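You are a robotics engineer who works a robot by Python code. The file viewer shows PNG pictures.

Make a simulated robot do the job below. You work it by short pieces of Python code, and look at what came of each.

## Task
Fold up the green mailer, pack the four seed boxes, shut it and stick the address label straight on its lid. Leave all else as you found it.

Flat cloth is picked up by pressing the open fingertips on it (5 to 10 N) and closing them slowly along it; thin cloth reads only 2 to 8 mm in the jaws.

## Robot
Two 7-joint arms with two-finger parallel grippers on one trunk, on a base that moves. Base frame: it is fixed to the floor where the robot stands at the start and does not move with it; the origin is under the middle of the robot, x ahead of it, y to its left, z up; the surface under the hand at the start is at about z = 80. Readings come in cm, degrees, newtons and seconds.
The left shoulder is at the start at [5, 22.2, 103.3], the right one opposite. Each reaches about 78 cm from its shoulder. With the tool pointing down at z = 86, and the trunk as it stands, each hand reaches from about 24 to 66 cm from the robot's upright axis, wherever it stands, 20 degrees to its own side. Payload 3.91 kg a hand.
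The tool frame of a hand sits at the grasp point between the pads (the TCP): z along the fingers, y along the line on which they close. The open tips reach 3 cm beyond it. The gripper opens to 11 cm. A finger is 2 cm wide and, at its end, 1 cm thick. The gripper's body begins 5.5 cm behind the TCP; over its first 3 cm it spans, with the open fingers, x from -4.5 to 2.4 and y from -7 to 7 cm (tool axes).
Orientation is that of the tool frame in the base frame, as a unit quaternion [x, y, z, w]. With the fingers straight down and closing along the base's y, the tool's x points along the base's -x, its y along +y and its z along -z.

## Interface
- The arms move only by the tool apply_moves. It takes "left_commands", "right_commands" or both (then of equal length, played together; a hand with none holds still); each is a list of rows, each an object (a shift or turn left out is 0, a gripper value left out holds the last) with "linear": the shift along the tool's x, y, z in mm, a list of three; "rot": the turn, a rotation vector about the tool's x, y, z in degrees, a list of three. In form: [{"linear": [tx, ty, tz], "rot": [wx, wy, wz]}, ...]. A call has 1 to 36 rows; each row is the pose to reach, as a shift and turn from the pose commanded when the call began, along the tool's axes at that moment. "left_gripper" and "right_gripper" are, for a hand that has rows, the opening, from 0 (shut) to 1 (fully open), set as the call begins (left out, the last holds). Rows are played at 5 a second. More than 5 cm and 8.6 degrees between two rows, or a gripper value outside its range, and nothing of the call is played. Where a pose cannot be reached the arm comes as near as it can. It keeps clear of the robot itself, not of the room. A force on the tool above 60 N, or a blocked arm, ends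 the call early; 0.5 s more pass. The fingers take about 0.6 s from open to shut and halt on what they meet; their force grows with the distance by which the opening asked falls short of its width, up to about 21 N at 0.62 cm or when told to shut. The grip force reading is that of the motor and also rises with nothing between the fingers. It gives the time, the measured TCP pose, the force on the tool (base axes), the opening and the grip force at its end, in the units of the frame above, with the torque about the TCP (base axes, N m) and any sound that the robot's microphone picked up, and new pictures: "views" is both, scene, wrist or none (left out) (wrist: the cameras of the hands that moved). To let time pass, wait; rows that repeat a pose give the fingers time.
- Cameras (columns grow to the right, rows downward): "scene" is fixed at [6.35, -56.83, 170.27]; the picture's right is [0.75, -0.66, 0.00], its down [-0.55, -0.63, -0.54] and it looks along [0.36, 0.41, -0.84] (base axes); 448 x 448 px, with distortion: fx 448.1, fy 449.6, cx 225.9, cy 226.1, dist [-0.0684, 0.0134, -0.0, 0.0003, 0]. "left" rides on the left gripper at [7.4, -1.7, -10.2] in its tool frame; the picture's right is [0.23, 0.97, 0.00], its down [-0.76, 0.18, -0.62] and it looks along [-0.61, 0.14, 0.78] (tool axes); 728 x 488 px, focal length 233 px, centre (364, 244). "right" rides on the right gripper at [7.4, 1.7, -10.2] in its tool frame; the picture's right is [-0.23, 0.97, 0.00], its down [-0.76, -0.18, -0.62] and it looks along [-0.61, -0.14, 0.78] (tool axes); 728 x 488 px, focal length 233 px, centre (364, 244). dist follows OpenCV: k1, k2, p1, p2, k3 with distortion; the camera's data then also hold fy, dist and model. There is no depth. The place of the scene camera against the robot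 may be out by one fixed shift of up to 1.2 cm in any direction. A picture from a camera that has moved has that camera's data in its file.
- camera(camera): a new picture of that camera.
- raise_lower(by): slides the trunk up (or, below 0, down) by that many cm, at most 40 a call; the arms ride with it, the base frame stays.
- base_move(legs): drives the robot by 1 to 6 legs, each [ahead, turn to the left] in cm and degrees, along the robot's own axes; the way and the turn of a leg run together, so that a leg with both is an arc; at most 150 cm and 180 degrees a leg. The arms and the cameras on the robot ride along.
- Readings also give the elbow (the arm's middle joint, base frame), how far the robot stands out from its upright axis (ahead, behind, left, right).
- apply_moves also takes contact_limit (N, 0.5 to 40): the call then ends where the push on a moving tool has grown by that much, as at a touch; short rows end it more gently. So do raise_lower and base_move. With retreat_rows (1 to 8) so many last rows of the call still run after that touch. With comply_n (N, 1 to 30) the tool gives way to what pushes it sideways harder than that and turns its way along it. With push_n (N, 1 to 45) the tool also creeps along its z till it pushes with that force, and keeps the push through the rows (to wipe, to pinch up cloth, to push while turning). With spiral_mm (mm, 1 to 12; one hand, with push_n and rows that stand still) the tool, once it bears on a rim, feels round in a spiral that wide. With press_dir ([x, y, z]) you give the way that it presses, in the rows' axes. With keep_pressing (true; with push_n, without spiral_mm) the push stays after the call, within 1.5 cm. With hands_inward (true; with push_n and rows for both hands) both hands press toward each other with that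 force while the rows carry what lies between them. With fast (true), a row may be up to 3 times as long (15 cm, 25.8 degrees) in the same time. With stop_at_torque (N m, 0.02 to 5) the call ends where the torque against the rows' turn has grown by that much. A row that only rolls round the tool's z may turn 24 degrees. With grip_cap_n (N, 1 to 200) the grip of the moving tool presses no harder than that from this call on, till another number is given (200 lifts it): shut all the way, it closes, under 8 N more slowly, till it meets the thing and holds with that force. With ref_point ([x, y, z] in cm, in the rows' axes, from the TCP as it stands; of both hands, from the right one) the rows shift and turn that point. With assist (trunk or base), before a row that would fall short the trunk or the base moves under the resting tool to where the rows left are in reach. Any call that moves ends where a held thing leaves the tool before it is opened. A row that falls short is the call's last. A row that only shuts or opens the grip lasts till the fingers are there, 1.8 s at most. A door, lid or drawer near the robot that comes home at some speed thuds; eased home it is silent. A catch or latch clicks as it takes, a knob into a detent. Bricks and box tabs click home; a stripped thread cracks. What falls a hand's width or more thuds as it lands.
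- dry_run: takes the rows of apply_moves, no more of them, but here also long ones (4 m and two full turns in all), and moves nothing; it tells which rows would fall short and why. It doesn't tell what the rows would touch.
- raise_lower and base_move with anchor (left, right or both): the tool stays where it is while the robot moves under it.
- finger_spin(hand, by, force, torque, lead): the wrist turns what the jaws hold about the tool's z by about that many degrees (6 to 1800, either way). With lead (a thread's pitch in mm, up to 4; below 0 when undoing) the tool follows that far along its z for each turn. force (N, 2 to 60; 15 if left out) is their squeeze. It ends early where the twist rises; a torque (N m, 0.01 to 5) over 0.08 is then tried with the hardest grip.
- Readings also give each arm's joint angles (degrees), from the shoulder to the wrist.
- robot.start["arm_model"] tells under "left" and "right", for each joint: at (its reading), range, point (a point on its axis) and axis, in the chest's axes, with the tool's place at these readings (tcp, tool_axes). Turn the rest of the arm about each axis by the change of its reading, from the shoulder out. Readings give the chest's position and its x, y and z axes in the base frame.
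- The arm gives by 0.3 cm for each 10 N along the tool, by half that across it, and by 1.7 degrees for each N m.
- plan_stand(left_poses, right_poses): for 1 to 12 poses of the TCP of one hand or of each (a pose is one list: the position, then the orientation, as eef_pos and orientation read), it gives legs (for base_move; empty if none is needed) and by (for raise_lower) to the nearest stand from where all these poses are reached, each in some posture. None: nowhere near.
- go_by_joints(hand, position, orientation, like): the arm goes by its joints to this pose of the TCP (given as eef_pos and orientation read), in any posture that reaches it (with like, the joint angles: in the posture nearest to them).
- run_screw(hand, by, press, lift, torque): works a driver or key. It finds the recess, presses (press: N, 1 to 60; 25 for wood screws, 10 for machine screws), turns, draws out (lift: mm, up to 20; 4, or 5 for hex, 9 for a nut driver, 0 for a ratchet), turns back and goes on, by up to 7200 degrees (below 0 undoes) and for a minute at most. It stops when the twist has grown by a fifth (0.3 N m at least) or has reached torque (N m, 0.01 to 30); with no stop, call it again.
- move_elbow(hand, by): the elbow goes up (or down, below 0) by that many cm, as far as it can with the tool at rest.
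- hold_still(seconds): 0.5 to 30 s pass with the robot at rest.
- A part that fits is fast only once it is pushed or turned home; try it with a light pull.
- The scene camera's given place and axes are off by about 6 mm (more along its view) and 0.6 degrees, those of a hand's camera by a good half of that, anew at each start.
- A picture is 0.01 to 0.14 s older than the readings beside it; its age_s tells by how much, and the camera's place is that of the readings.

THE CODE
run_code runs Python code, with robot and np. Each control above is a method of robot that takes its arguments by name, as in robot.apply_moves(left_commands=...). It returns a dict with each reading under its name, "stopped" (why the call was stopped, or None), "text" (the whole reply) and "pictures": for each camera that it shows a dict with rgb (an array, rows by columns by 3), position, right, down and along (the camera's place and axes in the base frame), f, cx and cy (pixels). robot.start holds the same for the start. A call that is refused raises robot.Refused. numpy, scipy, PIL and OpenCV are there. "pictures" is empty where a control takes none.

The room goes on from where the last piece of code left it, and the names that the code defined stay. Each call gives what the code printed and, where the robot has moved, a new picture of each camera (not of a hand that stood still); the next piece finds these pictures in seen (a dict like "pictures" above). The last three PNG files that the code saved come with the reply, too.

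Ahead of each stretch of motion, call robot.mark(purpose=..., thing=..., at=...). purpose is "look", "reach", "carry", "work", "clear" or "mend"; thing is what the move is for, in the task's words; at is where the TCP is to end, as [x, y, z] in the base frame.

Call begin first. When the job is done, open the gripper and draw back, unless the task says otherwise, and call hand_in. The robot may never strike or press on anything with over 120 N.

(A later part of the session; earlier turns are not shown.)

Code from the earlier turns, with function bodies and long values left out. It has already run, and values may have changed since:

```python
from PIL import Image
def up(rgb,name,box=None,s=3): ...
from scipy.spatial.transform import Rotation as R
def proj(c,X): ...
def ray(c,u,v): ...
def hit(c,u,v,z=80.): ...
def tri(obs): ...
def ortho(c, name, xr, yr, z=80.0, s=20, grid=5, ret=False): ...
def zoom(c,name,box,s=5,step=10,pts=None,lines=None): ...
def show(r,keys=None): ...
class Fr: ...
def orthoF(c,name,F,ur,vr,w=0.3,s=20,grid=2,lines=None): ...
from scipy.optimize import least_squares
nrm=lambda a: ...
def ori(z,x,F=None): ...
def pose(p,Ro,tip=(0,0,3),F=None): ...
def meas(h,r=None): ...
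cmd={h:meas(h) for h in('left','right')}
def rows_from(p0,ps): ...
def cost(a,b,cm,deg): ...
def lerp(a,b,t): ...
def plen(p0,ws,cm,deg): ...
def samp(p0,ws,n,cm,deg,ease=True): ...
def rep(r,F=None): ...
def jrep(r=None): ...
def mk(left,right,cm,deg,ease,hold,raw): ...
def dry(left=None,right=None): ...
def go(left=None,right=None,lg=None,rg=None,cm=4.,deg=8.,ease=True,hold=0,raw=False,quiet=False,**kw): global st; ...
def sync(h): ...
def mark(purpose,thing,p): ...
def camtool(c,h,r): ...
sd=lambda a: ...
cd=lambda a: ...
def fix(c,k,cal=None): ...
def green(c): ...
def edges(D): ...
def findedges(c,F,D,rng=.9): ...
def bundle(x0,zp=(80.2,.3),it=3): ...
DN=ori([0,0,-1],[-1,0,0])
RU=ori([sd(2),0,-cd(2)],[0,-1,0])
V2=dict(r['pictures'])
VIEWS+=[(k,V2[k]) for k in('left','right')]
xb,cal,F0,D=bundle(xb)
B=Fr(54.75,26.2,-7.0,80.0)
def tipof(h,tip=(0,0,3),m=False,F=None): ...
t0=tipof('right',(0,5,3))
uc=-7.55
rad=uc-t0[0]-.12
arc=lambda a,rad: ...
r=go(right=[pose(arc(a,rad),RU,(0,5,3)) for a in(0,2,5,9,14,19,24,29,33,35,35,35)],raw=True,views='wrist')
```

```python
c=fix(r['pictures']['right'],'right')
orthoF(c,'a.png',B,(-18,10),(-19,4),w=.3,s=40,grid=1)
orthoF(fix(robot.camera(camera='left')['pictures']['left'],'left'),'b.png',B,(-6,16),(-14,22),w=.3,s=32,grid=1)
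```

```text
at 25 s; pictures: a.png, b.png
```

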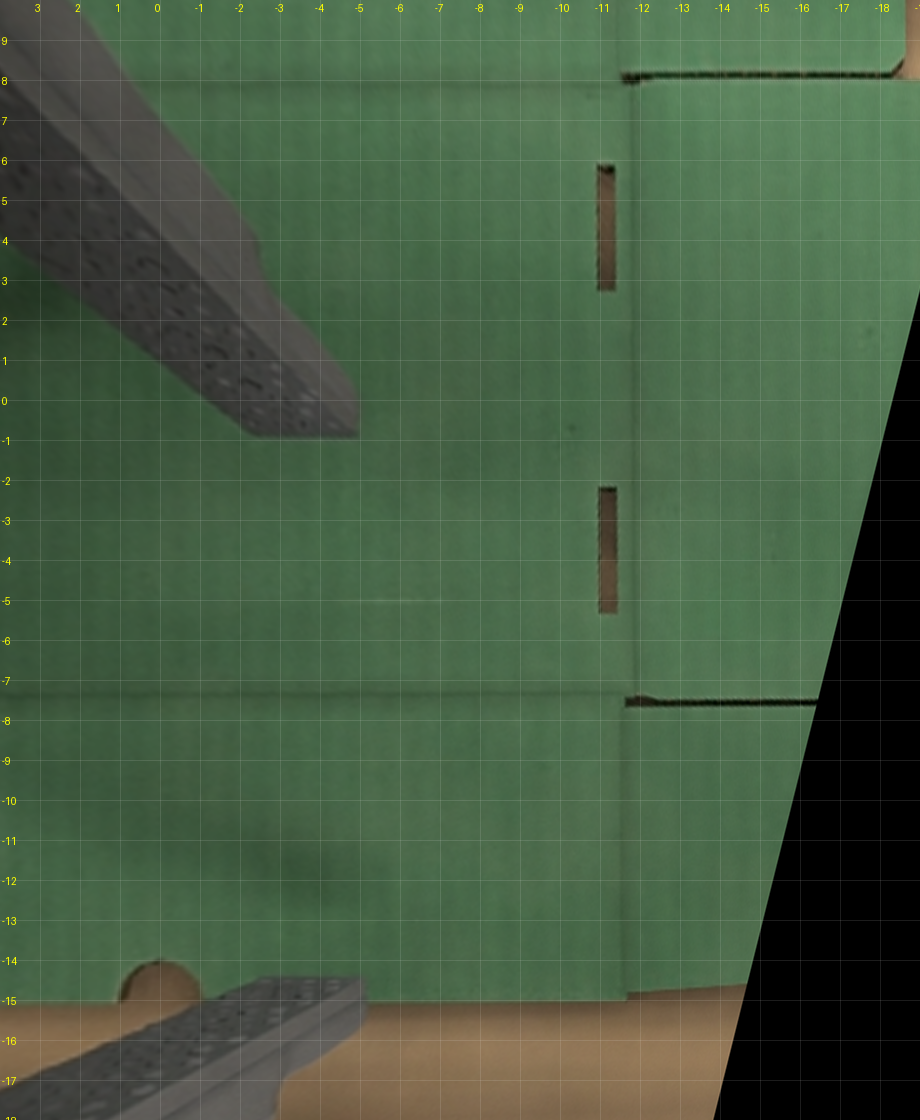

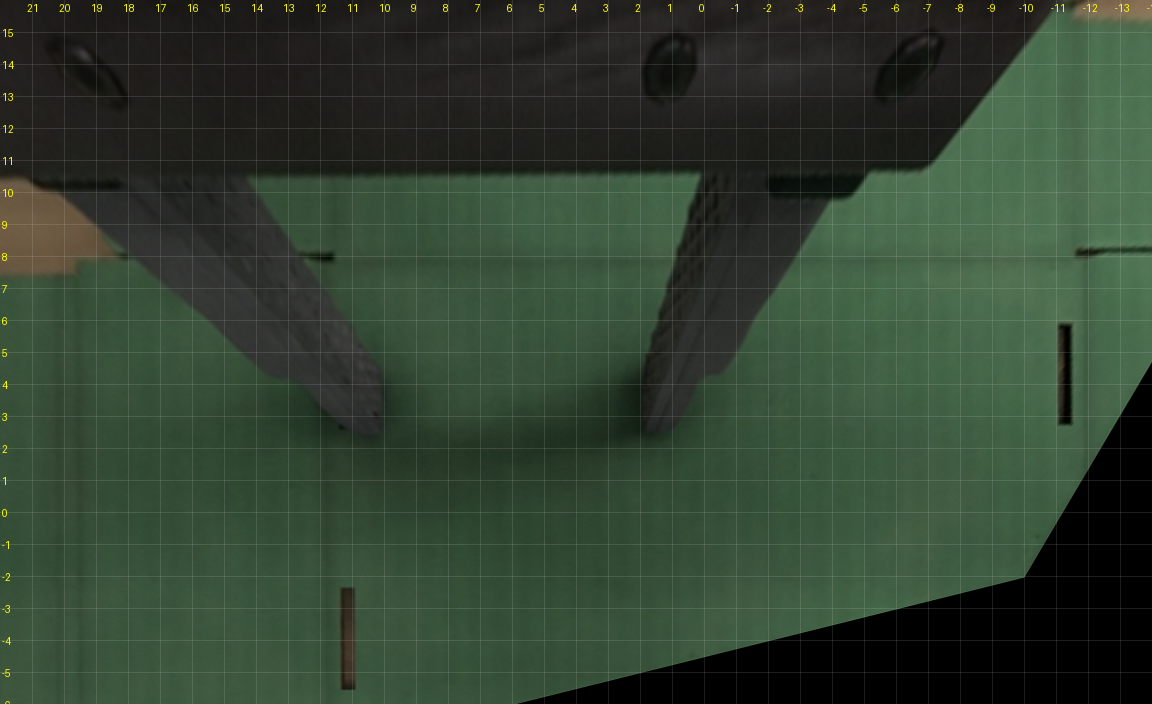

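```python
B=Fr(*B.w([.2,0,0])[:2],-6.6,80.0)
def RUt(t): return ori([sd(t),0,-cd(t)],[0,-1,0])
RU=RUt(1.5); T5=(0,5,3)
mark('mend','green mailer: front wall edge',pose([-15.2,-3.5,0],RU,T5))
r=go(right=[pose([-15.7,-4,1.5],RU,T5),pose([-15.7,-3.5,.35],RU,T5)],cm=1.5,quiet=True)
r=go(left=[cmd['left']]*3,raw=True,push_n=30,keep_pressing=True,quiet=True)
r=go(right=[pose([-15.7,-3.5,w],RU,T5) for w in (.2,.1,0,-.1)],raw=True,hold=1)
print(tipof('right',T5,True))
pd=[float(a) for a in cmd['right'][1].inv().apply(B.R@[1,0,0])]
r=go(right=[pose([u,-3.5,-.08],RU,T5) for u in (-15.45,-15.3,-15.2)],raw=True,hold=1,quiet=True)
r=go(right=[cmd['right']]*3,raw=True,push_n=8,press_dir=pd,views='wrist')
print(tipof('right',T5,True))
zoom(r['pictures']['right'],'a.png',(400,140,520,280),8)
```

```text
L tip [3.36 6.07 0.32] F [-4.5  4.  29.4] T [0.12 0.21 0.04] w 7.96 g 0.0 err [-0.03  0.06  0.91] 0.3
R tip [-10.72  -3.39   0.28] F [-1.   0.4  4.3] T [-0.02  0.29 -0.06] w 10.03 g 0.3 err [-0.03  0.11  0.25] 0.5
  >> left_still pressing with: 30 | right joints allow a turn about the tool's z of: [190.0, -160.0]
[-15.71477876  -3.35306357   0.12625684]
L tip [3.35 6.07 0.32] F [-3.2  3.2 29. ] T [0.15 0.25 0.06] w 7.96 g 0.0 err [-0.04  0.06  0.91] 0.3
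R tip [-10.38  -3.53   0.1 ] F [-6.5 -1.1  2.7] T [-0.02  0.34  0.03] w 10.14 g 3.7 err [-0.1  -0.02  0.08] 0.0
  >> left_mean force: [-2.13, 3.82, 27.94] | left_still pressing with: 30 | right_mean force: [-5.41, 0.0, 3.11] | right joints allow a turn about the tool's z of: [200.0, -160.0]
[-15.37941011  -3.51299118  -0.0333965 ]
at 30 s; pictures: scene, right, a.png
```

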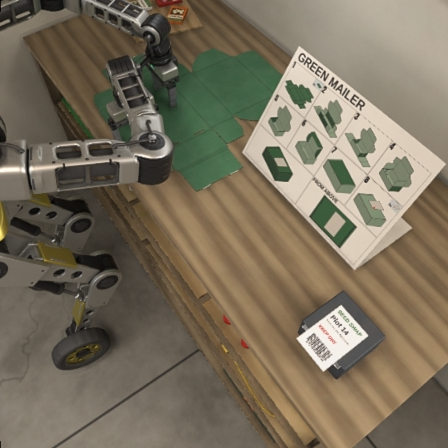

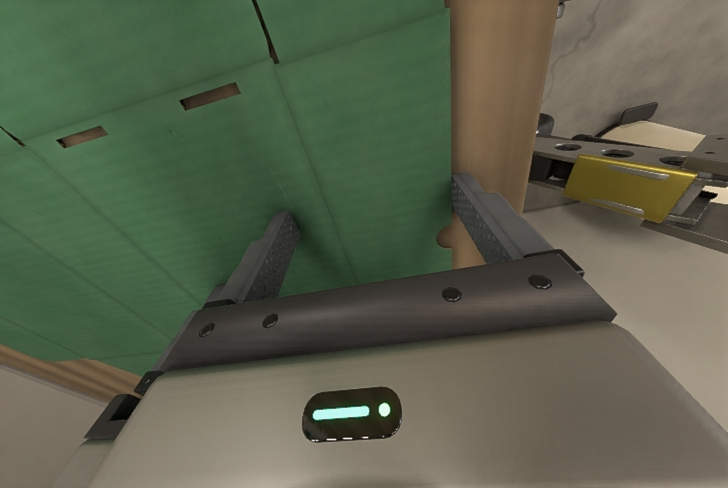

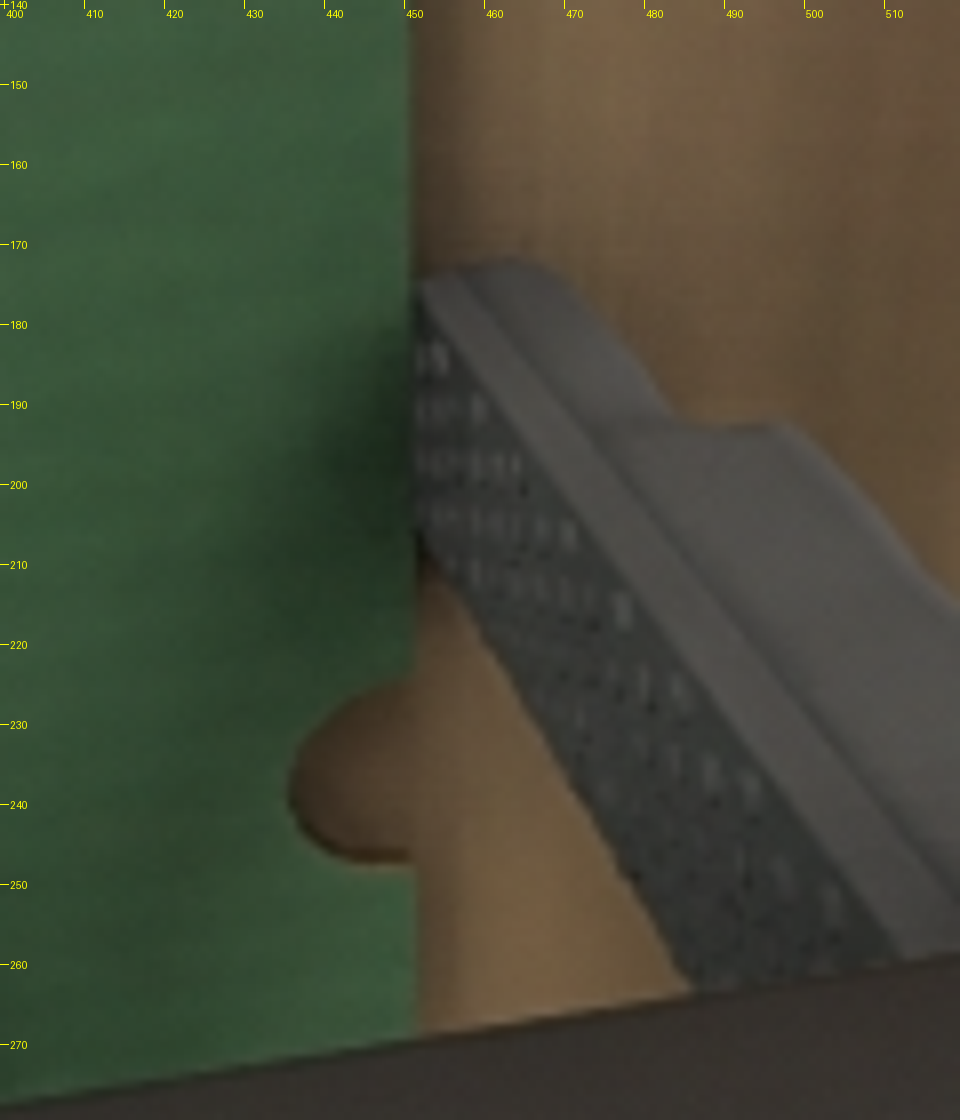

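```python
t0=tipof('right',T5); print(t0)
mark('work','green mailer: fold front wall',pose([-15,-3.5,1.4],RU,T5))
pdir=lambda h,d:[float(a) for a in cmd[h][1].inv().apply(B.R@nrm(d))]
r=go(right=[pose(t0+[.05+7.7*(1-np.sqrt(1-(w/7.7)**2)),0,w],RUt(t),T5) for w,t in((.12,1.5),(.3,1.5),(.55,2.5),(.85,5),(1.15,8),(1.4,10),(1.4,10),(1.4,10))],raw=True,push_n=8,press_dir=pdir('right',[1,0,0]),views='wrist')
print(tipof('right',T5,True))
zoom(r['pictures']['right'],'a.png',(400,140,520,280),8)
```

```text
[-15.28042369  -3.49713853  -0.11699883]
L tip [3.4  6.04 0.32] F [-0.9  3.2 29.5] T [0.17 0.23 0.22] w 7.97 g 0.1 err [0.02 0.03 0.91] 0.3
R tip [-10.02  -3.37   1.94] F [-7.5 -2.4 -1.6] T [-0.1   0.26  0.09] w 10.17 g 3.8 err [-0.11 -0.04 -0.03] 0.0
  >> left_mean force: [-1.3, 3.35, 29.24] | left_still pressing with: 30 | right_mean force: [-7.65, -1.53, -1.66] | right joints allow a turn about the tool's z of: [190.0, -170.0]
[-14.94596774  -3.38238287   1.08962398]
at 32 s; pictures: scene, right, a.png
```

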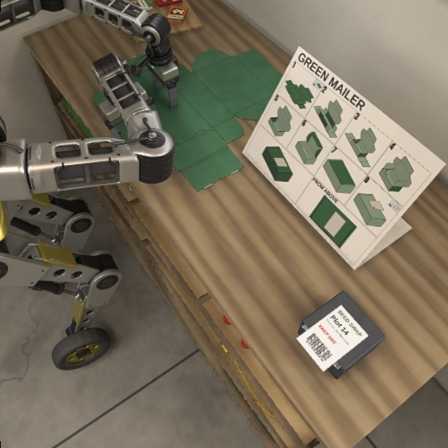

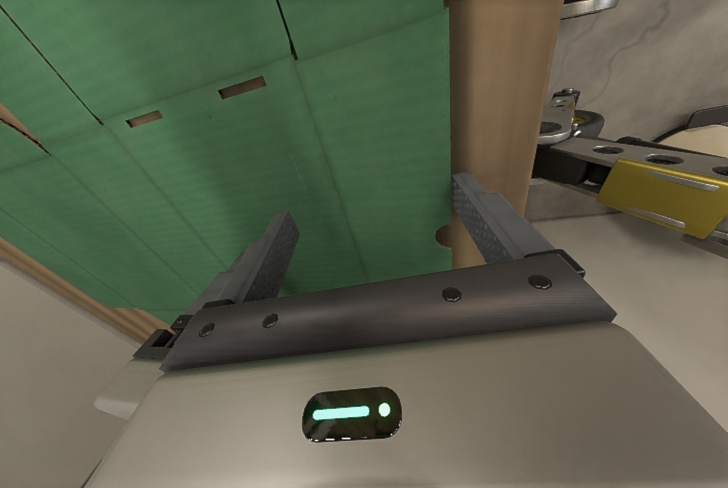

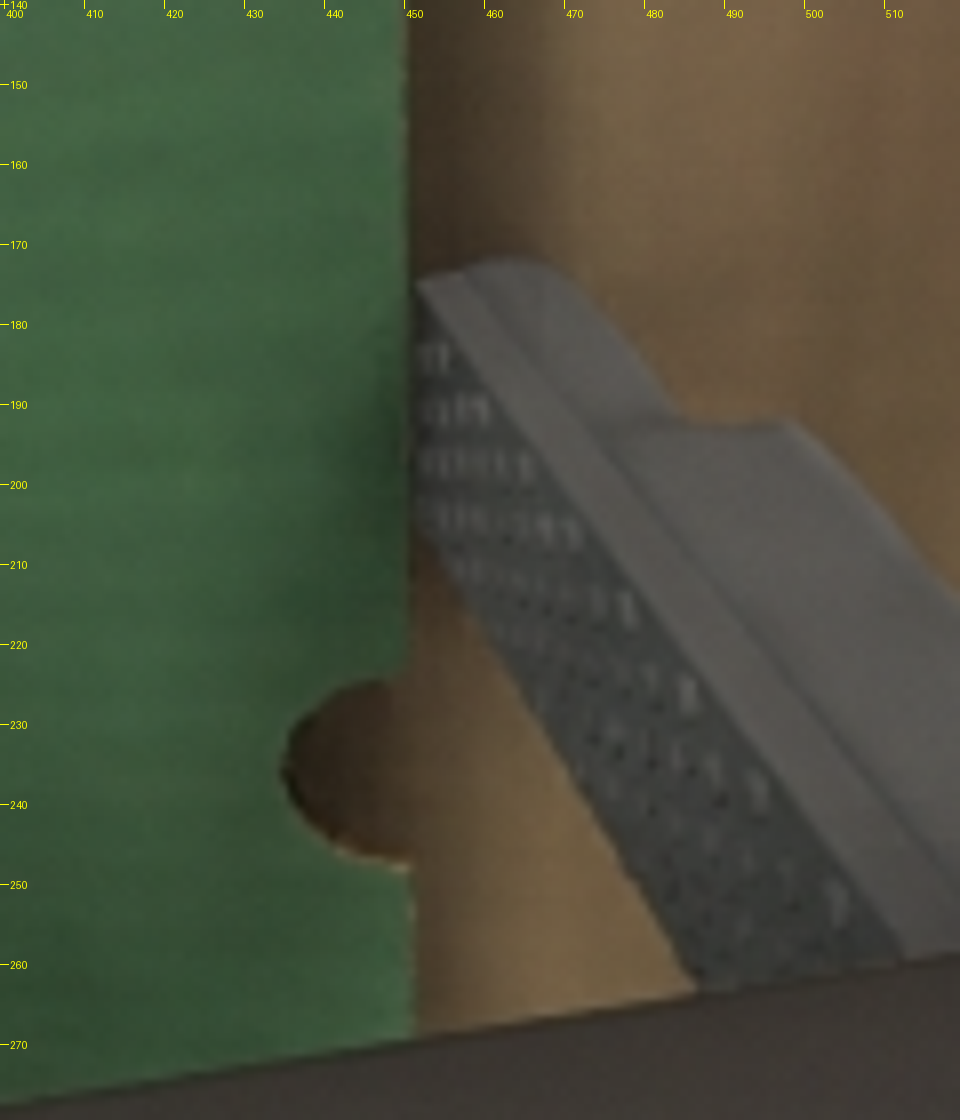

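```python
t0=tipof('right',T5); print(t0); a0=np.degrees(np.arcsin(1.1/7.7))
mark('work','green mailer: fold front wall',pose([-12.5,-3.5,6],RU,T5))
r=go(right=[pose(t0+[7.7*(cd(a0)-cd(a)),0,7.7*(sd(a)-sd(a0))],RUt(10),T5) for a in(11,15,20,25,30,35,40,45,48,50,50,50)],raw=True,push_n=8,press_dir=pdir('right',[1,0,0]),views='wrist')
print(tipof('right',T5,True))
zoom(r['pictures']['right'],'a.png',(400,140,520,280),8)
```

```text
[-14.83460055  -3.34674491   1.1181279 ]
L tip [3.46 5.95 0.32] F [-2.4  3.3 29.9] T [0.13 0.18 0.24] w 7.97 g 0.0 err [ 0.08 -0.07  0.91] 0.2
R tip [-6.49 -3.46  7.07] F [-0.   0.2  0. ] T [ 0.02  0.01 -0.03] w 10.0 g 0.1 err [0. 0. 0.] 0.0
  >> left_mean force: [-1.65, 3.32, 30.19] | left_still pressing with: 30 | right_mean force: [0.1, 0.06, -0.26] | right joints allow a turn about the tool's z of: [190.0, -160.0]
[-11.39465745  -3.42964002   6.12402601]
at 35 s; pictures: scene, right, a.png
```

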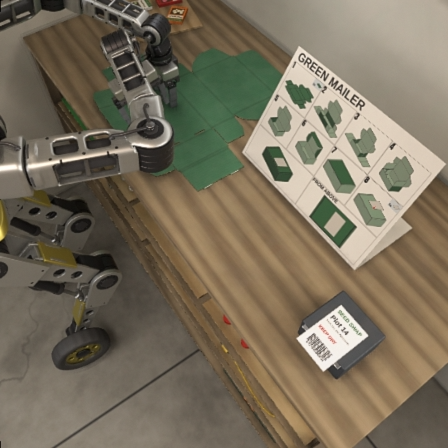

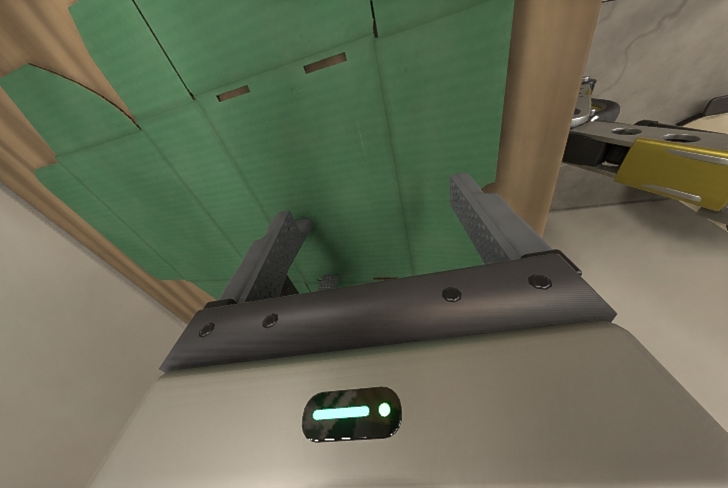

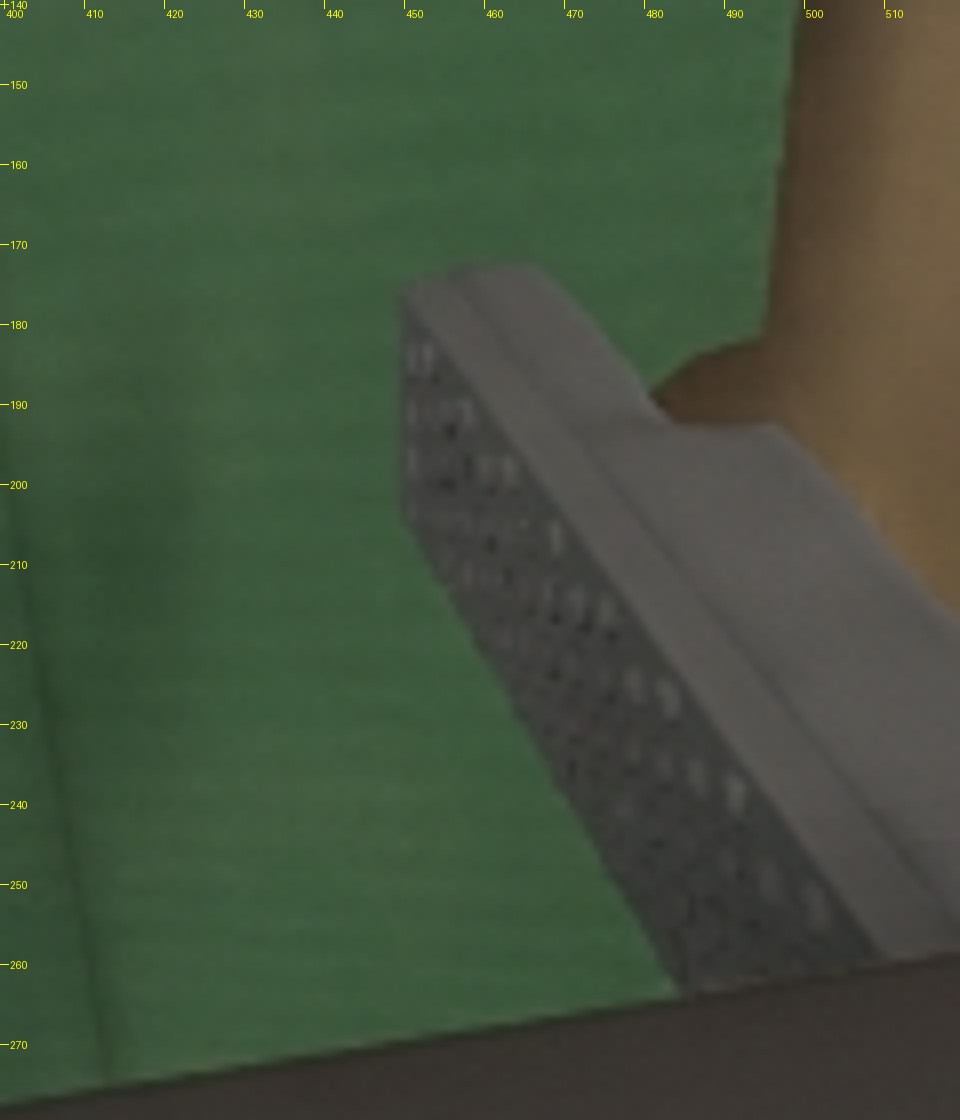

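```python
TH=.22
def Rx(a): return R.from_euler('x',a,degrees=True).as_matrix()
def Ry(a): return R.from_euler('y',a,degrees=True).as_matrix()
# panels: name:(parent, hinge point, hinge axis, outline in the flat)
PAN={'base':(None,None,None,[(-7.6,-11.8),(-7.6,11.8),(7.6,11.8),(7.6,-11.8)]),
 'F':('base',(-7.6,0),(0,1),[(-7.6,-11.55),(-15.25,-11.55),(-15.25,-1),(-14.25,-.5),(-14.25,.5),(-15.25,1),(-15.25,11.55),(-7.6,11.55)]),
 'K':('base',(7.6,0),(0,-1),[(7.6,-11.55),(15.3,-11.55),(15.3,11.55),(7.6,11.55)]),
 'lid':('K',(15.3,0),(0,-1),[(15.3,-10.7),(30.25,-10.7),(30.25,10.7),(15.3,10.7)]),
 'T':('lid',(30.25,0),(0,-1),[(30.25,-10.15),(35.8,-10.15),(36.9,-9.7),(37.3,-8.6),(37.3,8.6),(36.9,9.7),(35.8,10.15),(30.25,10.15)])}
for s,n in((1,'L'),(-1,'R')):
    PAN['eF'+n]=('F',(0,s*11.55),(s,0),[(-7.95,s*11.55),(-7.95,s*18.3),(-8.4,s*18.66),(-13.55,s*18.66),(-14.7,s*16.3),(-15.05,s*11.55)])
    PAN['eK'+n]=('K',(0,s*11.55),(s,0),[(7.95,s*11.55),(7.95,s*18.3),(8.4,s*18.66),(13.55,s*18.66),(14.7,s*16.3),(15.05,s*11.55)])
    PAN['o'+n]=('base',(0,s*11.8),(s,0),[(-7.7,s*11.8),(-7.7,s*19.45),(7.7,s*19.45),(7.7,s*11.8)])
    PAN['r'+n]=('o'+n,(0,s*19.45),(s,0),[(-7.35,s*19.45),(-7.35,s*20.1),(7.35,s*20.1),(7.35,s*19.45)])
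    PAN['i'+n]=('r'+n,(0,s*20.1),(s,0),[(-7.35,s*20.1),(-7.05,s*27.6),(-5.2,s*27.6),(-5.2,s*27.95),(-2.8,s*27.95),(-2.8,s*27.6),(2.8,s*27.6),(2.8,s*27.95),(5.2,s*27.95),(5.2,s*27.6),(7.05,s*27.6),(7.35,s*20.1)])
    PAN['d'+n]=('lid',(0,s*10.7),(s,0),[(15.6,s*10.7),(15.9,s*12.2),(17.3,s*14.1),(19.3,s*15.9),(21.8,s*17.3),(27.1,s*17.4),(29.4,s*10.7)])
def pxf(n,A,p,off=0):
    p=np.atleast_2d(np.array(p,float)); p=np.c_[p[:,:2],np.full(len(p),off)]
    while PAN[n][0]:
        par,h,ax,_=PAN[n]; h=np.array([*h,0.]); p=R.from_rotvec(np.array([*ax,0.])*A.get(n,0),degrees=True).apply(p-h)+h; n=par
    return p+[0,0,TH/2+.03]
def outl(A,F=None,only=None,off=TH/2):
    out=[]
    for n in PAN:
        if only and n not in only: continue
        o=np.array(PAN[n][3]+PAN[n][3][:1],float); o=np.concatenate([np.linspace(a,b,5) for a,b in zip(o[:-1],o[1:])])
        out.append((F or B).w(pxf(n,A,o,off)))
    for s in(1,-1):
        for t in(1,-1): out.append((F or B).w(pxf('base',A,[(t*2.5,s*10.95),(t*5.6,s*10.95),(t*5.6,s*11.4),(t*2.5,s*11.4),(t*2.5,s*10.95)],TH/2)))
    return out
def segs(Ls): return [l[i:i+2] for l in Ls for i in range(len(l)-1)]
def over(c,k,name,A,box=None,s=2,F=None,only=None,step=None):
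    h,w=np.asarray(c['rgb']).shape[:2]; zoom(fix(c,k),name,box or(0,0,w,h),s,step or (50 if s<3 else 20 if s<5 else 10),lines=segs(outl(A,F,only)))
over(seen['right'],'right','a.png',{},(0,0,600,330),2.5)
over(seen['scene'],'scene','b.png',{},(80,30,300,200),6)
over(robot.camera(camera='left')['pictures']['left'],'left','c.png',{},(0,0,728,340),2)
```

```text
at 35 s; pictures: a.png, b.png, c.png
```

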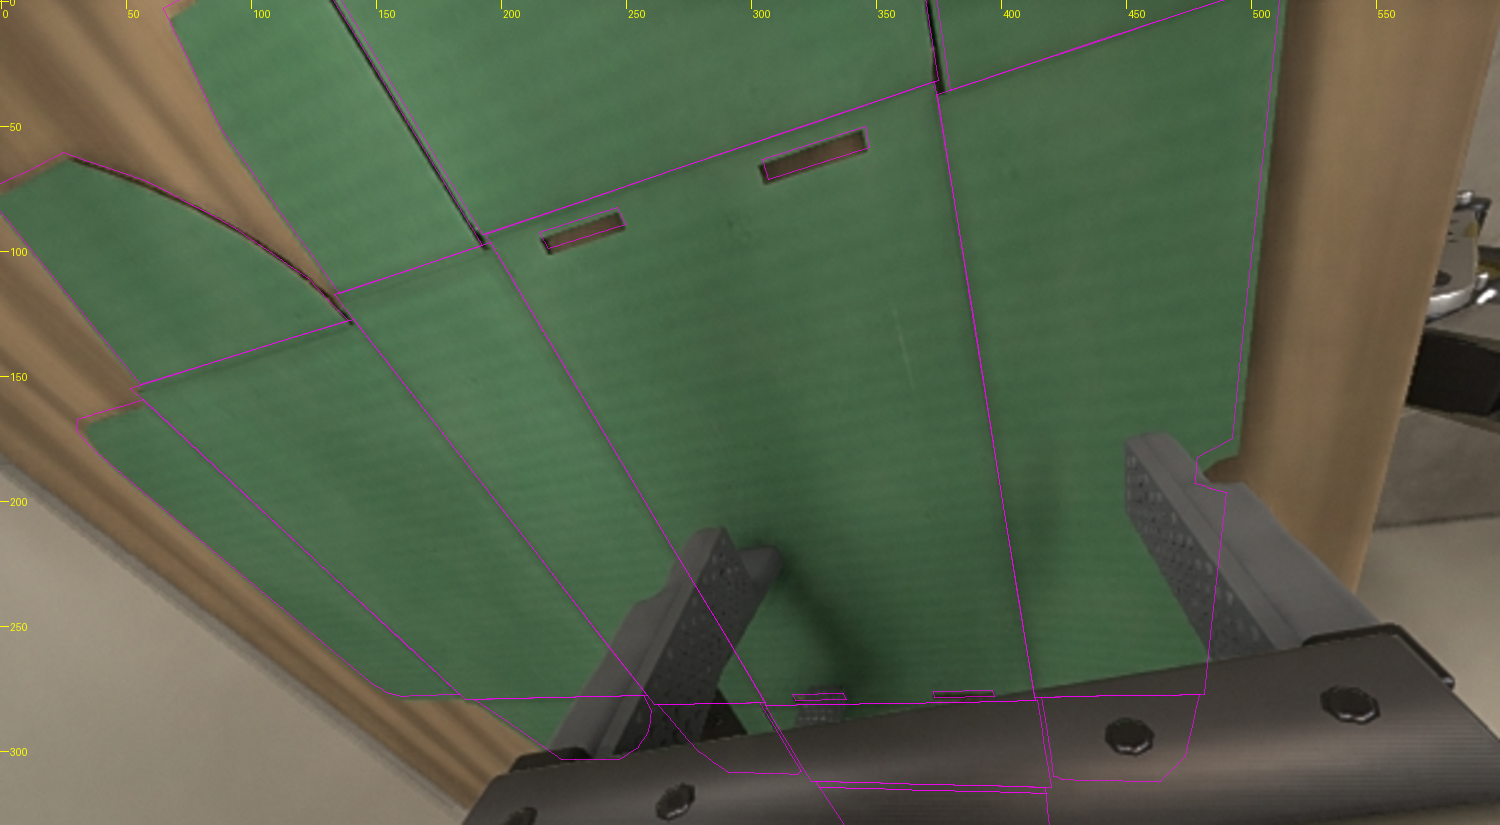

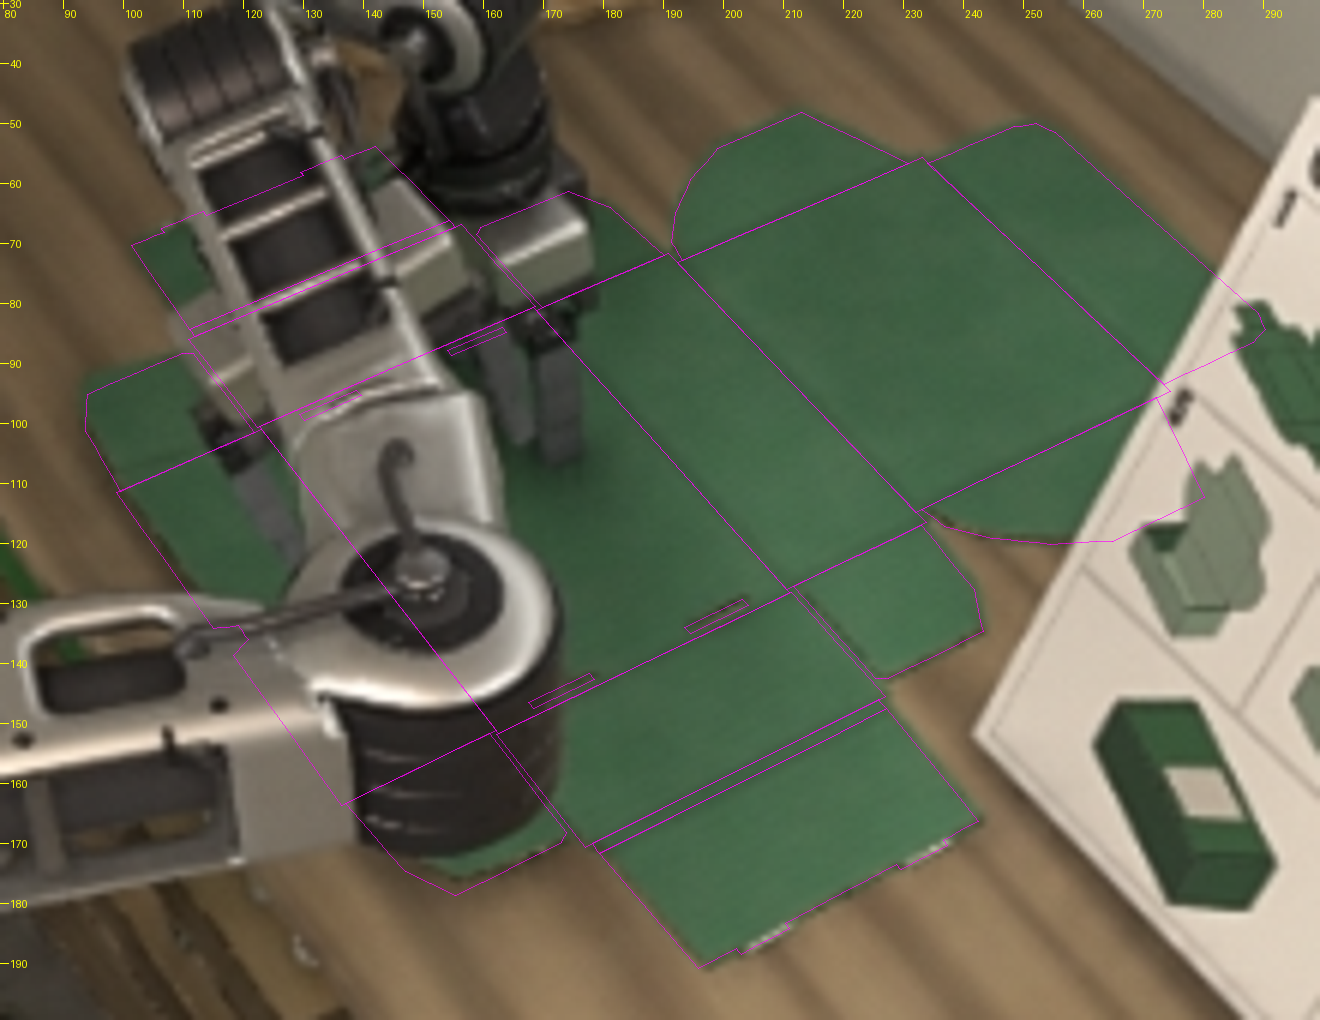

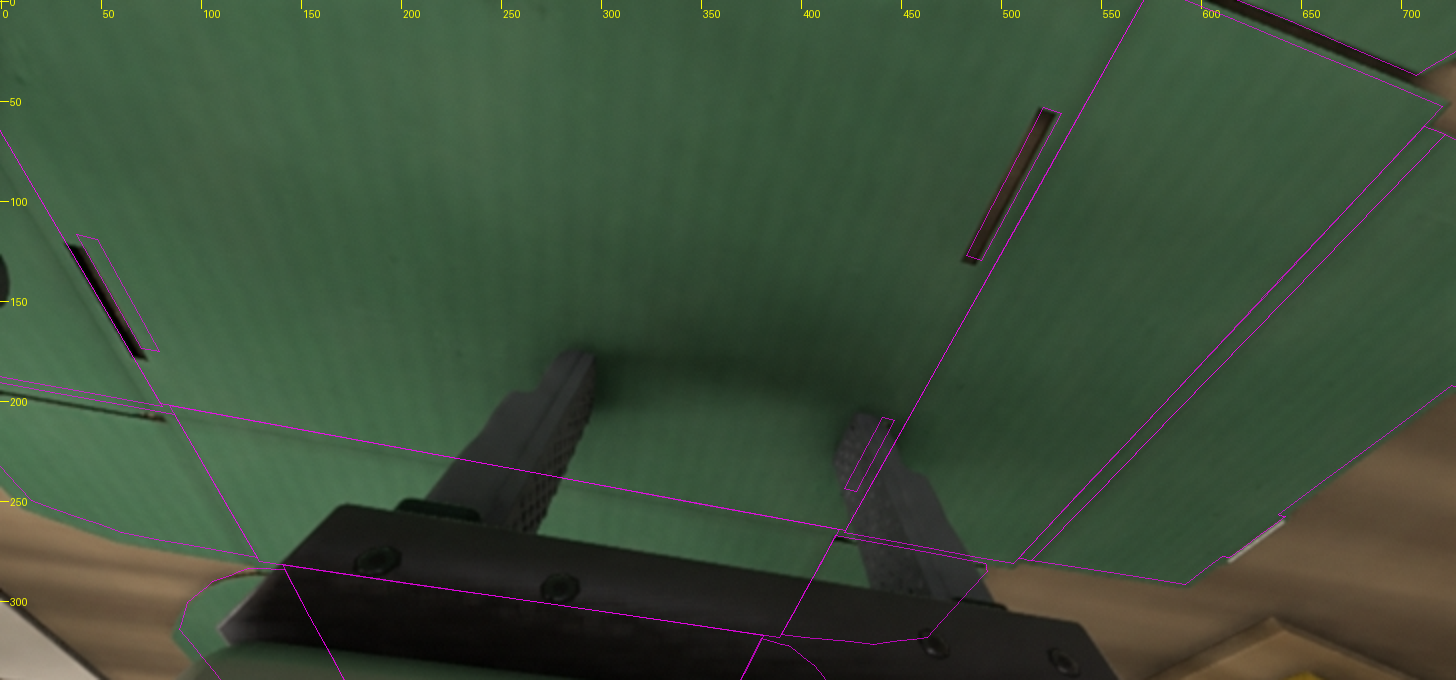

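```python
def fit(obs,A,free,F=None,pose_free=True,prior=(.5,.5,1.5),sig=1.):
    F=F or B
    def un(x):
        A2=dict(A); A2.update(zip(free,x[3:])); return (Fr(F.o[0]+x[0],F.o[1]+x[1],F.a+x[2],F.o[2]) if pose_free else F),A2
    def res(x):
        F2,A2=un(x); r=[]
        for c,uv,n,p,*o in obs:
            off=o[0] if o else TH/2
            if np.ndim(p)==1: r+=list((proj(c,F2.w(pxf(n,A2,p,off)))[0]-uv)/sig)
            else:
                a,b=proj(c,F2.w(pxf(n,A2,p,off))); t=nrm(b-a); d=np.array(uv)-a; r+=[(d[0]*t[1]-d[1]*t[0])/sig]
        return np.array(r+list(x[:3]/np.array(prior)))
    s=least_squares(res,np.array([0,0,0]+[A.get(k,0) for k in free],float),loss='soft_l1'); F2,A2=un(s.x)
    print('fit',F2.o.round(2),round(F2.a,2),'d',(F.R.T@(F2.o-F.o)).round(2),{k:round(A2[k],1) for k in free},'res',s.fun[:-3].round(1)); return F2,A2
c=fix(seen['right'],'right')
obs=[(c,(325,62.3),'base',(-4.05,-11.17)),(c,(233,92.5),'base',(4.05,-11.17)),(c,(495,182),'F',(-15.25,-1)),(c,(499,141),'F',[(-15.25,-1),(-15.25,-8)]),(c,(513,2),'F',[(-15.25,-1),(-15.25,-8)]),(c,(141,129),'K',(15.3,-10.75))]
B,A=fit(obs,{},['F'])
```

```text
fit [54.93 26.25 80.  ] -6.15 d [-0.02  0.07  0.  ] {'F': np.float64(9.6)} res [-0.2 -0.2 -0.5  0.3 -0.6 -0.1 -0.2  0.7  0.8 -0.1]
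at 35 s; pictures: none, as the robot has not moved
```

```python
v0=-6.5
def fw(th,s,t,rad=7.55): return pose([-7.6-rad*cd(th)-.11*sd(th),v0,.14+rad*sd(th)-.11*cd(th)],RUt(t),(0,5,3-s))
mark('mend','green mailer: front wall edge',pose([-15,v0,.4],RUt(15),T5))
r=go(right=[pose([-15.6,-5.5,3.5],RUt(13),T5),pose([-15.7,v0,1.2],RUt(15),T5),pose([-15.4,v0,.45],RUt(15),T5),fw(9.6,.85,15,7.7)],cm=1.5,quiet=True)
mark('work','green mailer: fold front wall',fw(100,0,30,5.7))
r=go(right=[fw(10.5,.85,16),fw(13,.85,18),fw(17,.85,21),fw(22,.85,25),fw(28,.85,28),fw(34,.9,30),fw(40,1.1,30),fw(47,1.4,30),fw(54,1.7,30),fw(60,1.9,30)],raw=True,hold=2,views='wrist')
Image.fromarray(r['pictures']['right']['rgb']).save('a.png')
```

```text
L tip [3.54 5.84 0.32] F [-1.7  3.  29.7] T [0.11 0.17 0.23] w 7.97 g 0.1 err [ 0.09 -0.08  0.91] 0.3
R tip [-6.29 -6.43  7.52] F [-4.8 -0.5  1.1] T [ 0.01  0.18 -0.01] w 10.09 g 1.5 err [-0.08  0.06  0.05] 0.6
  >> left_mean force: [-0.76, 3.06, 29.62] | left_still pressing with: 30 | right_mean force: [-4.21, 1.33, 0.43] | right joints allow a turn about the tool's z of: [200.0, -200.0]
at 40 s; pictures: scene, right, a.png
```

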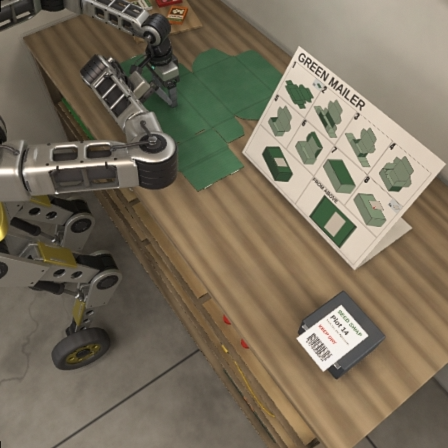

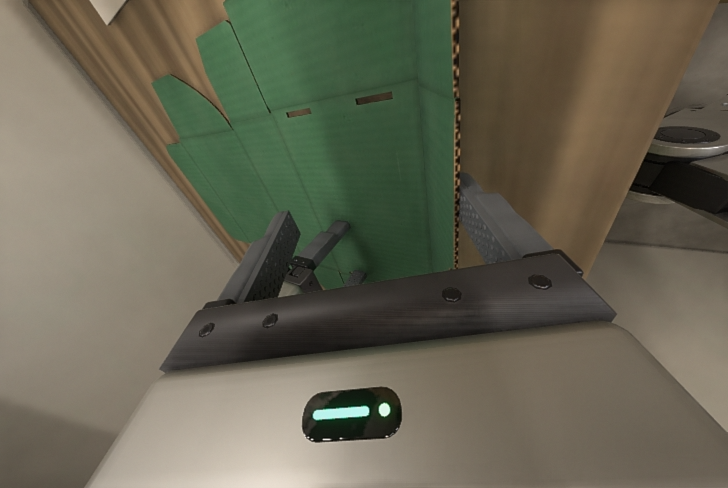

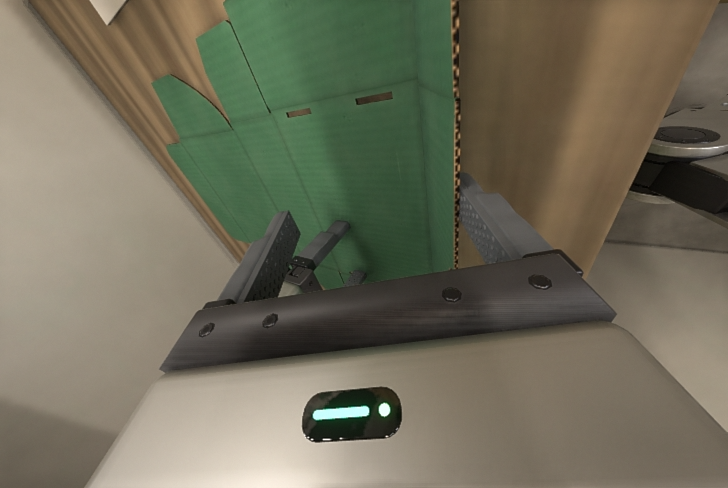

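```python
r=go(right=[fw(a,0,t,5.65) for a,t in((67,30),(76,30),(86,30),(96,30),(106,32),(116,35),(124,38),(130,40))],raw=True,hold=2,views='wrist')
c130=r['pictures']['right']
r=go(right=[fw(a,0,t,5.65) for a,t in((122,37),(110,33),(98,29),(86,25),(76,21),(68,18))],raw=True,hold=1,views='wrist')
over(c130,'right','a.png',{'F':130},(100,0,620,330),2.5)
over(r['pictures']['right'],'right','b.png',{'F':90},(100,0,620,330),2.5)
```

```text
L tip [3.54 5.84 0.32] F [-1.8  3.  29.9] T [0.17 0.16 0.19] w 7.97 g 0.1 err [ 0.09 -0.08  0.91] 0.3
R tip [-0.11 -6.32  8.01] F [-2.5  1.3  1.8] T [ 0.08  0.17 -0.05] w 10.02 g 0.4 err [0.12 0.17 0.27] 0.6
  >> left_mean force: [-0.99, 2.22, 29.57] | left_still pressing with: 30 | right_mean force: [-2.18, 2.26, 2.82] | right joints allow a turn about the tool's z of: [240.0, -210.0]
L tip [3.55 5.84 0.32] F [-1.5  2.5 31.1] T [0.2  0.21 0.25] w 7.97 g 0.0 err [ 0.1  -0.08  0.91] 0.2
R tip [-5.   -6.53  6.98] F [-0.8  0.5  0.5] T [0.02 0.05 0.01] w 10.03 g 0.2 err [ 0.08 -0.03  0.1 ] 0.4
  >> left_still pressing with: 30 | right joints allow a turn about the tool's z of: [200.0, -160.0]
at 44 s; pictures: scene, right, a.png, b.png
```

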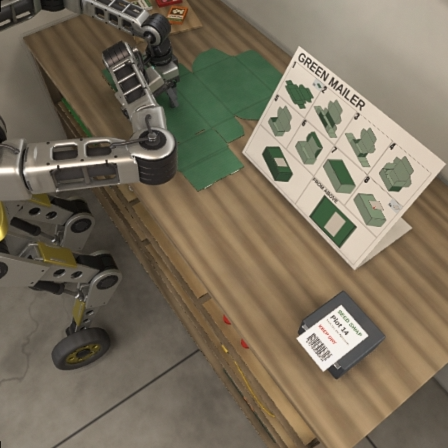

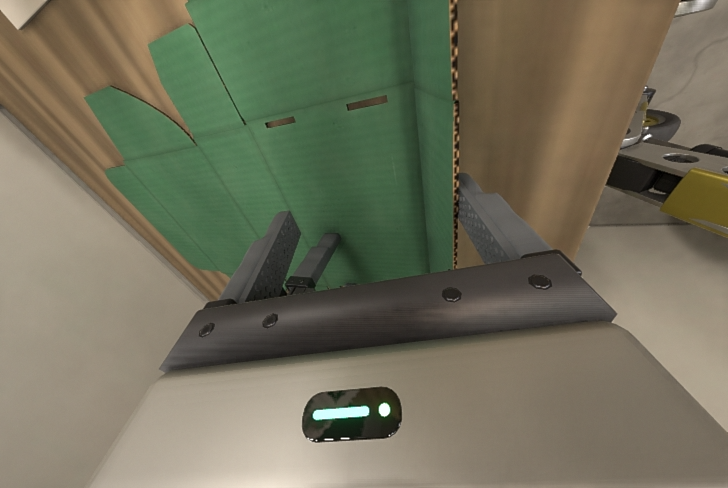

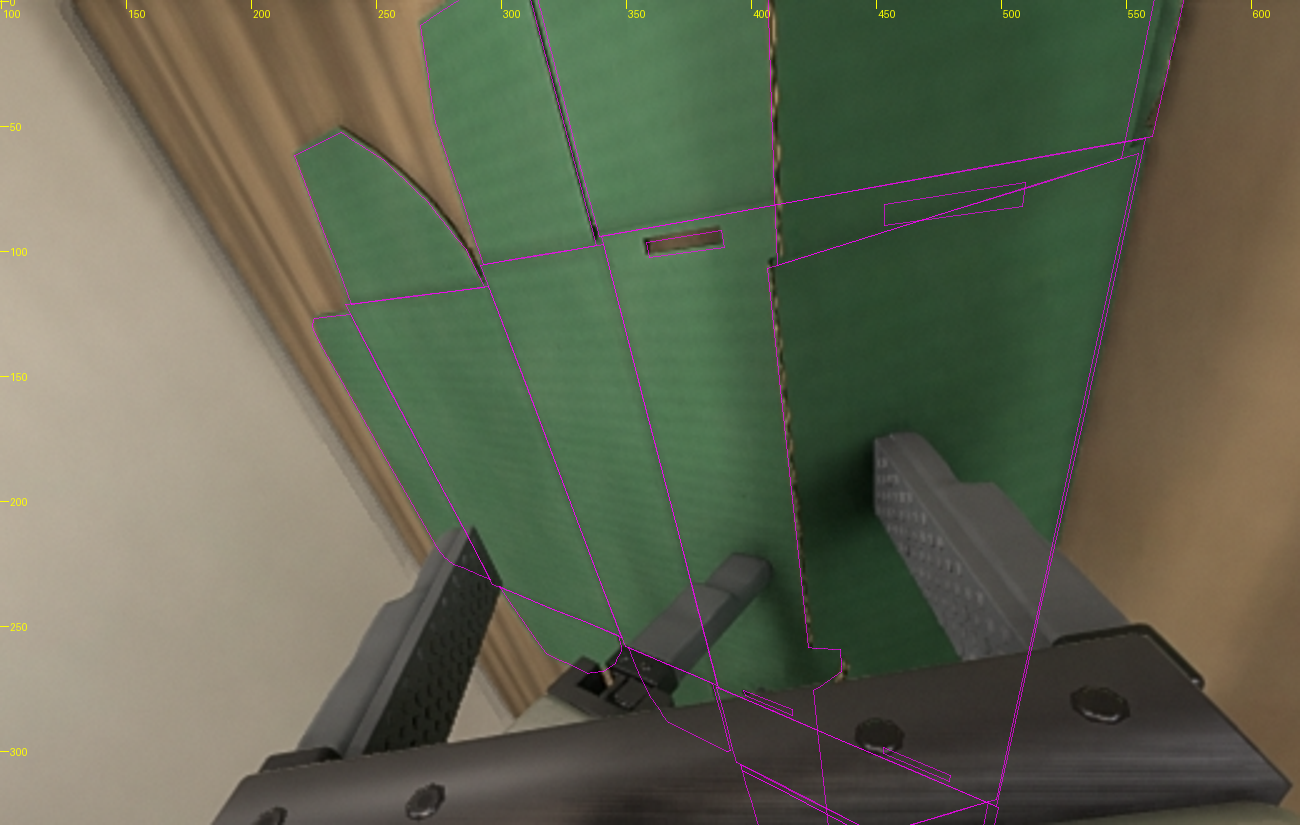

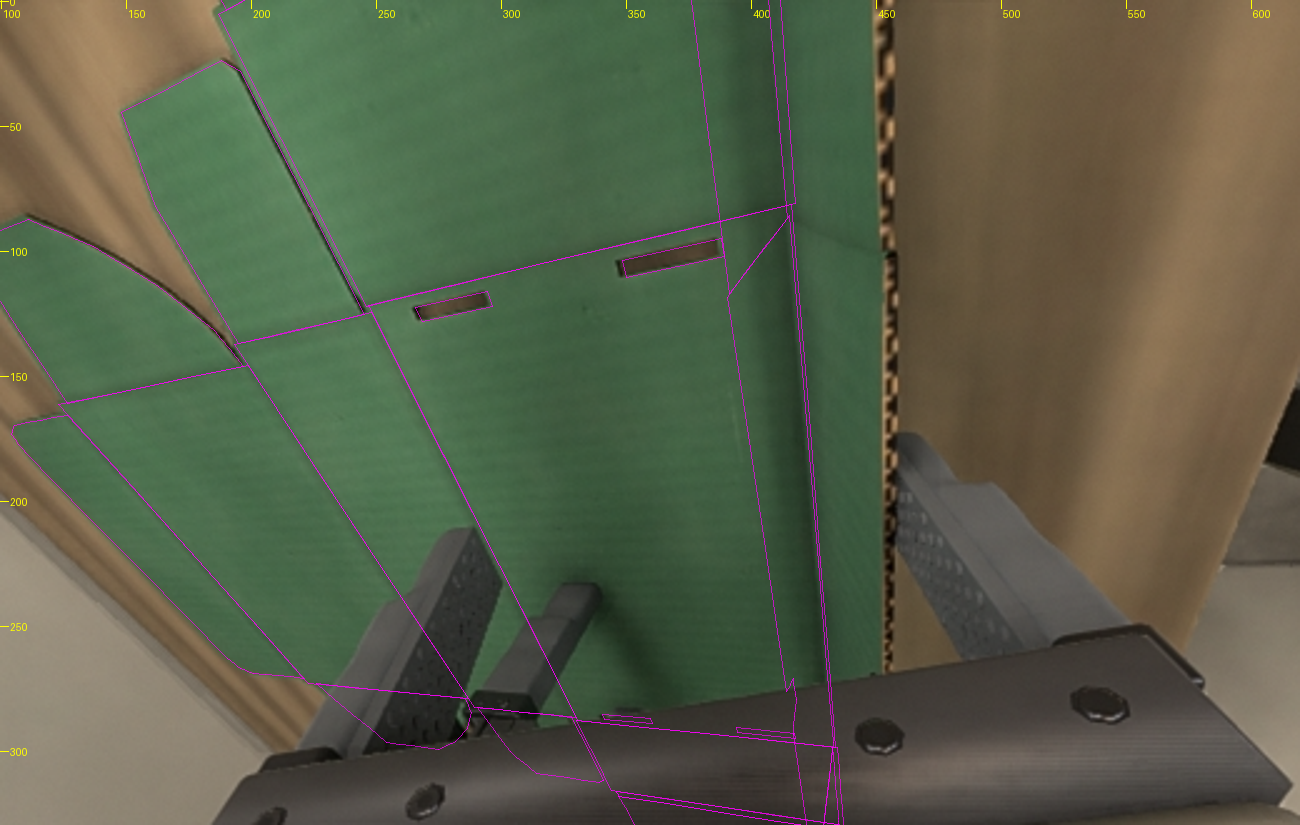

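```python
v0=-7.3
mark('work','green mailer: set the front crease',fw(172,0,7,5.65))
r=go(right=[fw(a,0,t,5.65) for a,t in((76,19),(90,21),(105,22),(120,22),(134,20),(147,17),(158,13),(166,10),(172,7))],raw=True,hold=4,views='wrist')
c172=r['pictures']['right']
r=go(right=[fw(a,0,t,5.65) for a,t in((164,9),(150,11),(135,12),(120,12),(106,11),(96,10),(90,10))],raw=True,hold=3,views='wrist')
over(c172,'right','a.png',{'F':172},(100,0,620,330),2.5)
over(r['pictures']['right'],'right','b.png',{'F':90},(100,0,620,330),2.5)
```

```text
L tip [3.56 5.84 0.32] F [ 1.8  3.1 30.6] T [0.17 0.15 0.17] w 7.97 g 0.1 err [ 0.09 -0.08  0.91] 0.5
R tip [ 2.85 -7.26  2.55] F [-3.7 -3.6 18. ] T [-0.1   0.98  0.21] w 10.04 g 0.5 err [0.01 0.04 0.92] 2.1
  >> left_mean force: [2.51, 3.23, 30.27] | left_still pressing with: 30 | right_mean force: [-5.78, -3.77, 27.08] | right joints allow a turn about the tool's z of: [160.0, -140.0]
L tip [3.55 5.84 0.32] F [-0.4  2.8 31.8] T [0.14 0.21 0.2 ] w 7.97 g 0.1 err [ 0.1  -0.08  0.91] 0.3
R tip [-2.63 -7.17  6.64] F [-1.   0.1  0. ] T [-0.02  0.01 -0.02] w 10.0 g 0.4 err [ 0.16  0.13 -0.01] 0.2
  >> left_mean force: [-0.31, 3.88, 31.12] | left_still pressing with: 30 | right_mean force: [-0.24, 0.05, 0.12] | right joints allow a turn about the tool's z of: [200.0, -150.0]
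at 49 s; pictures: scene, right, a.png, b.png
```

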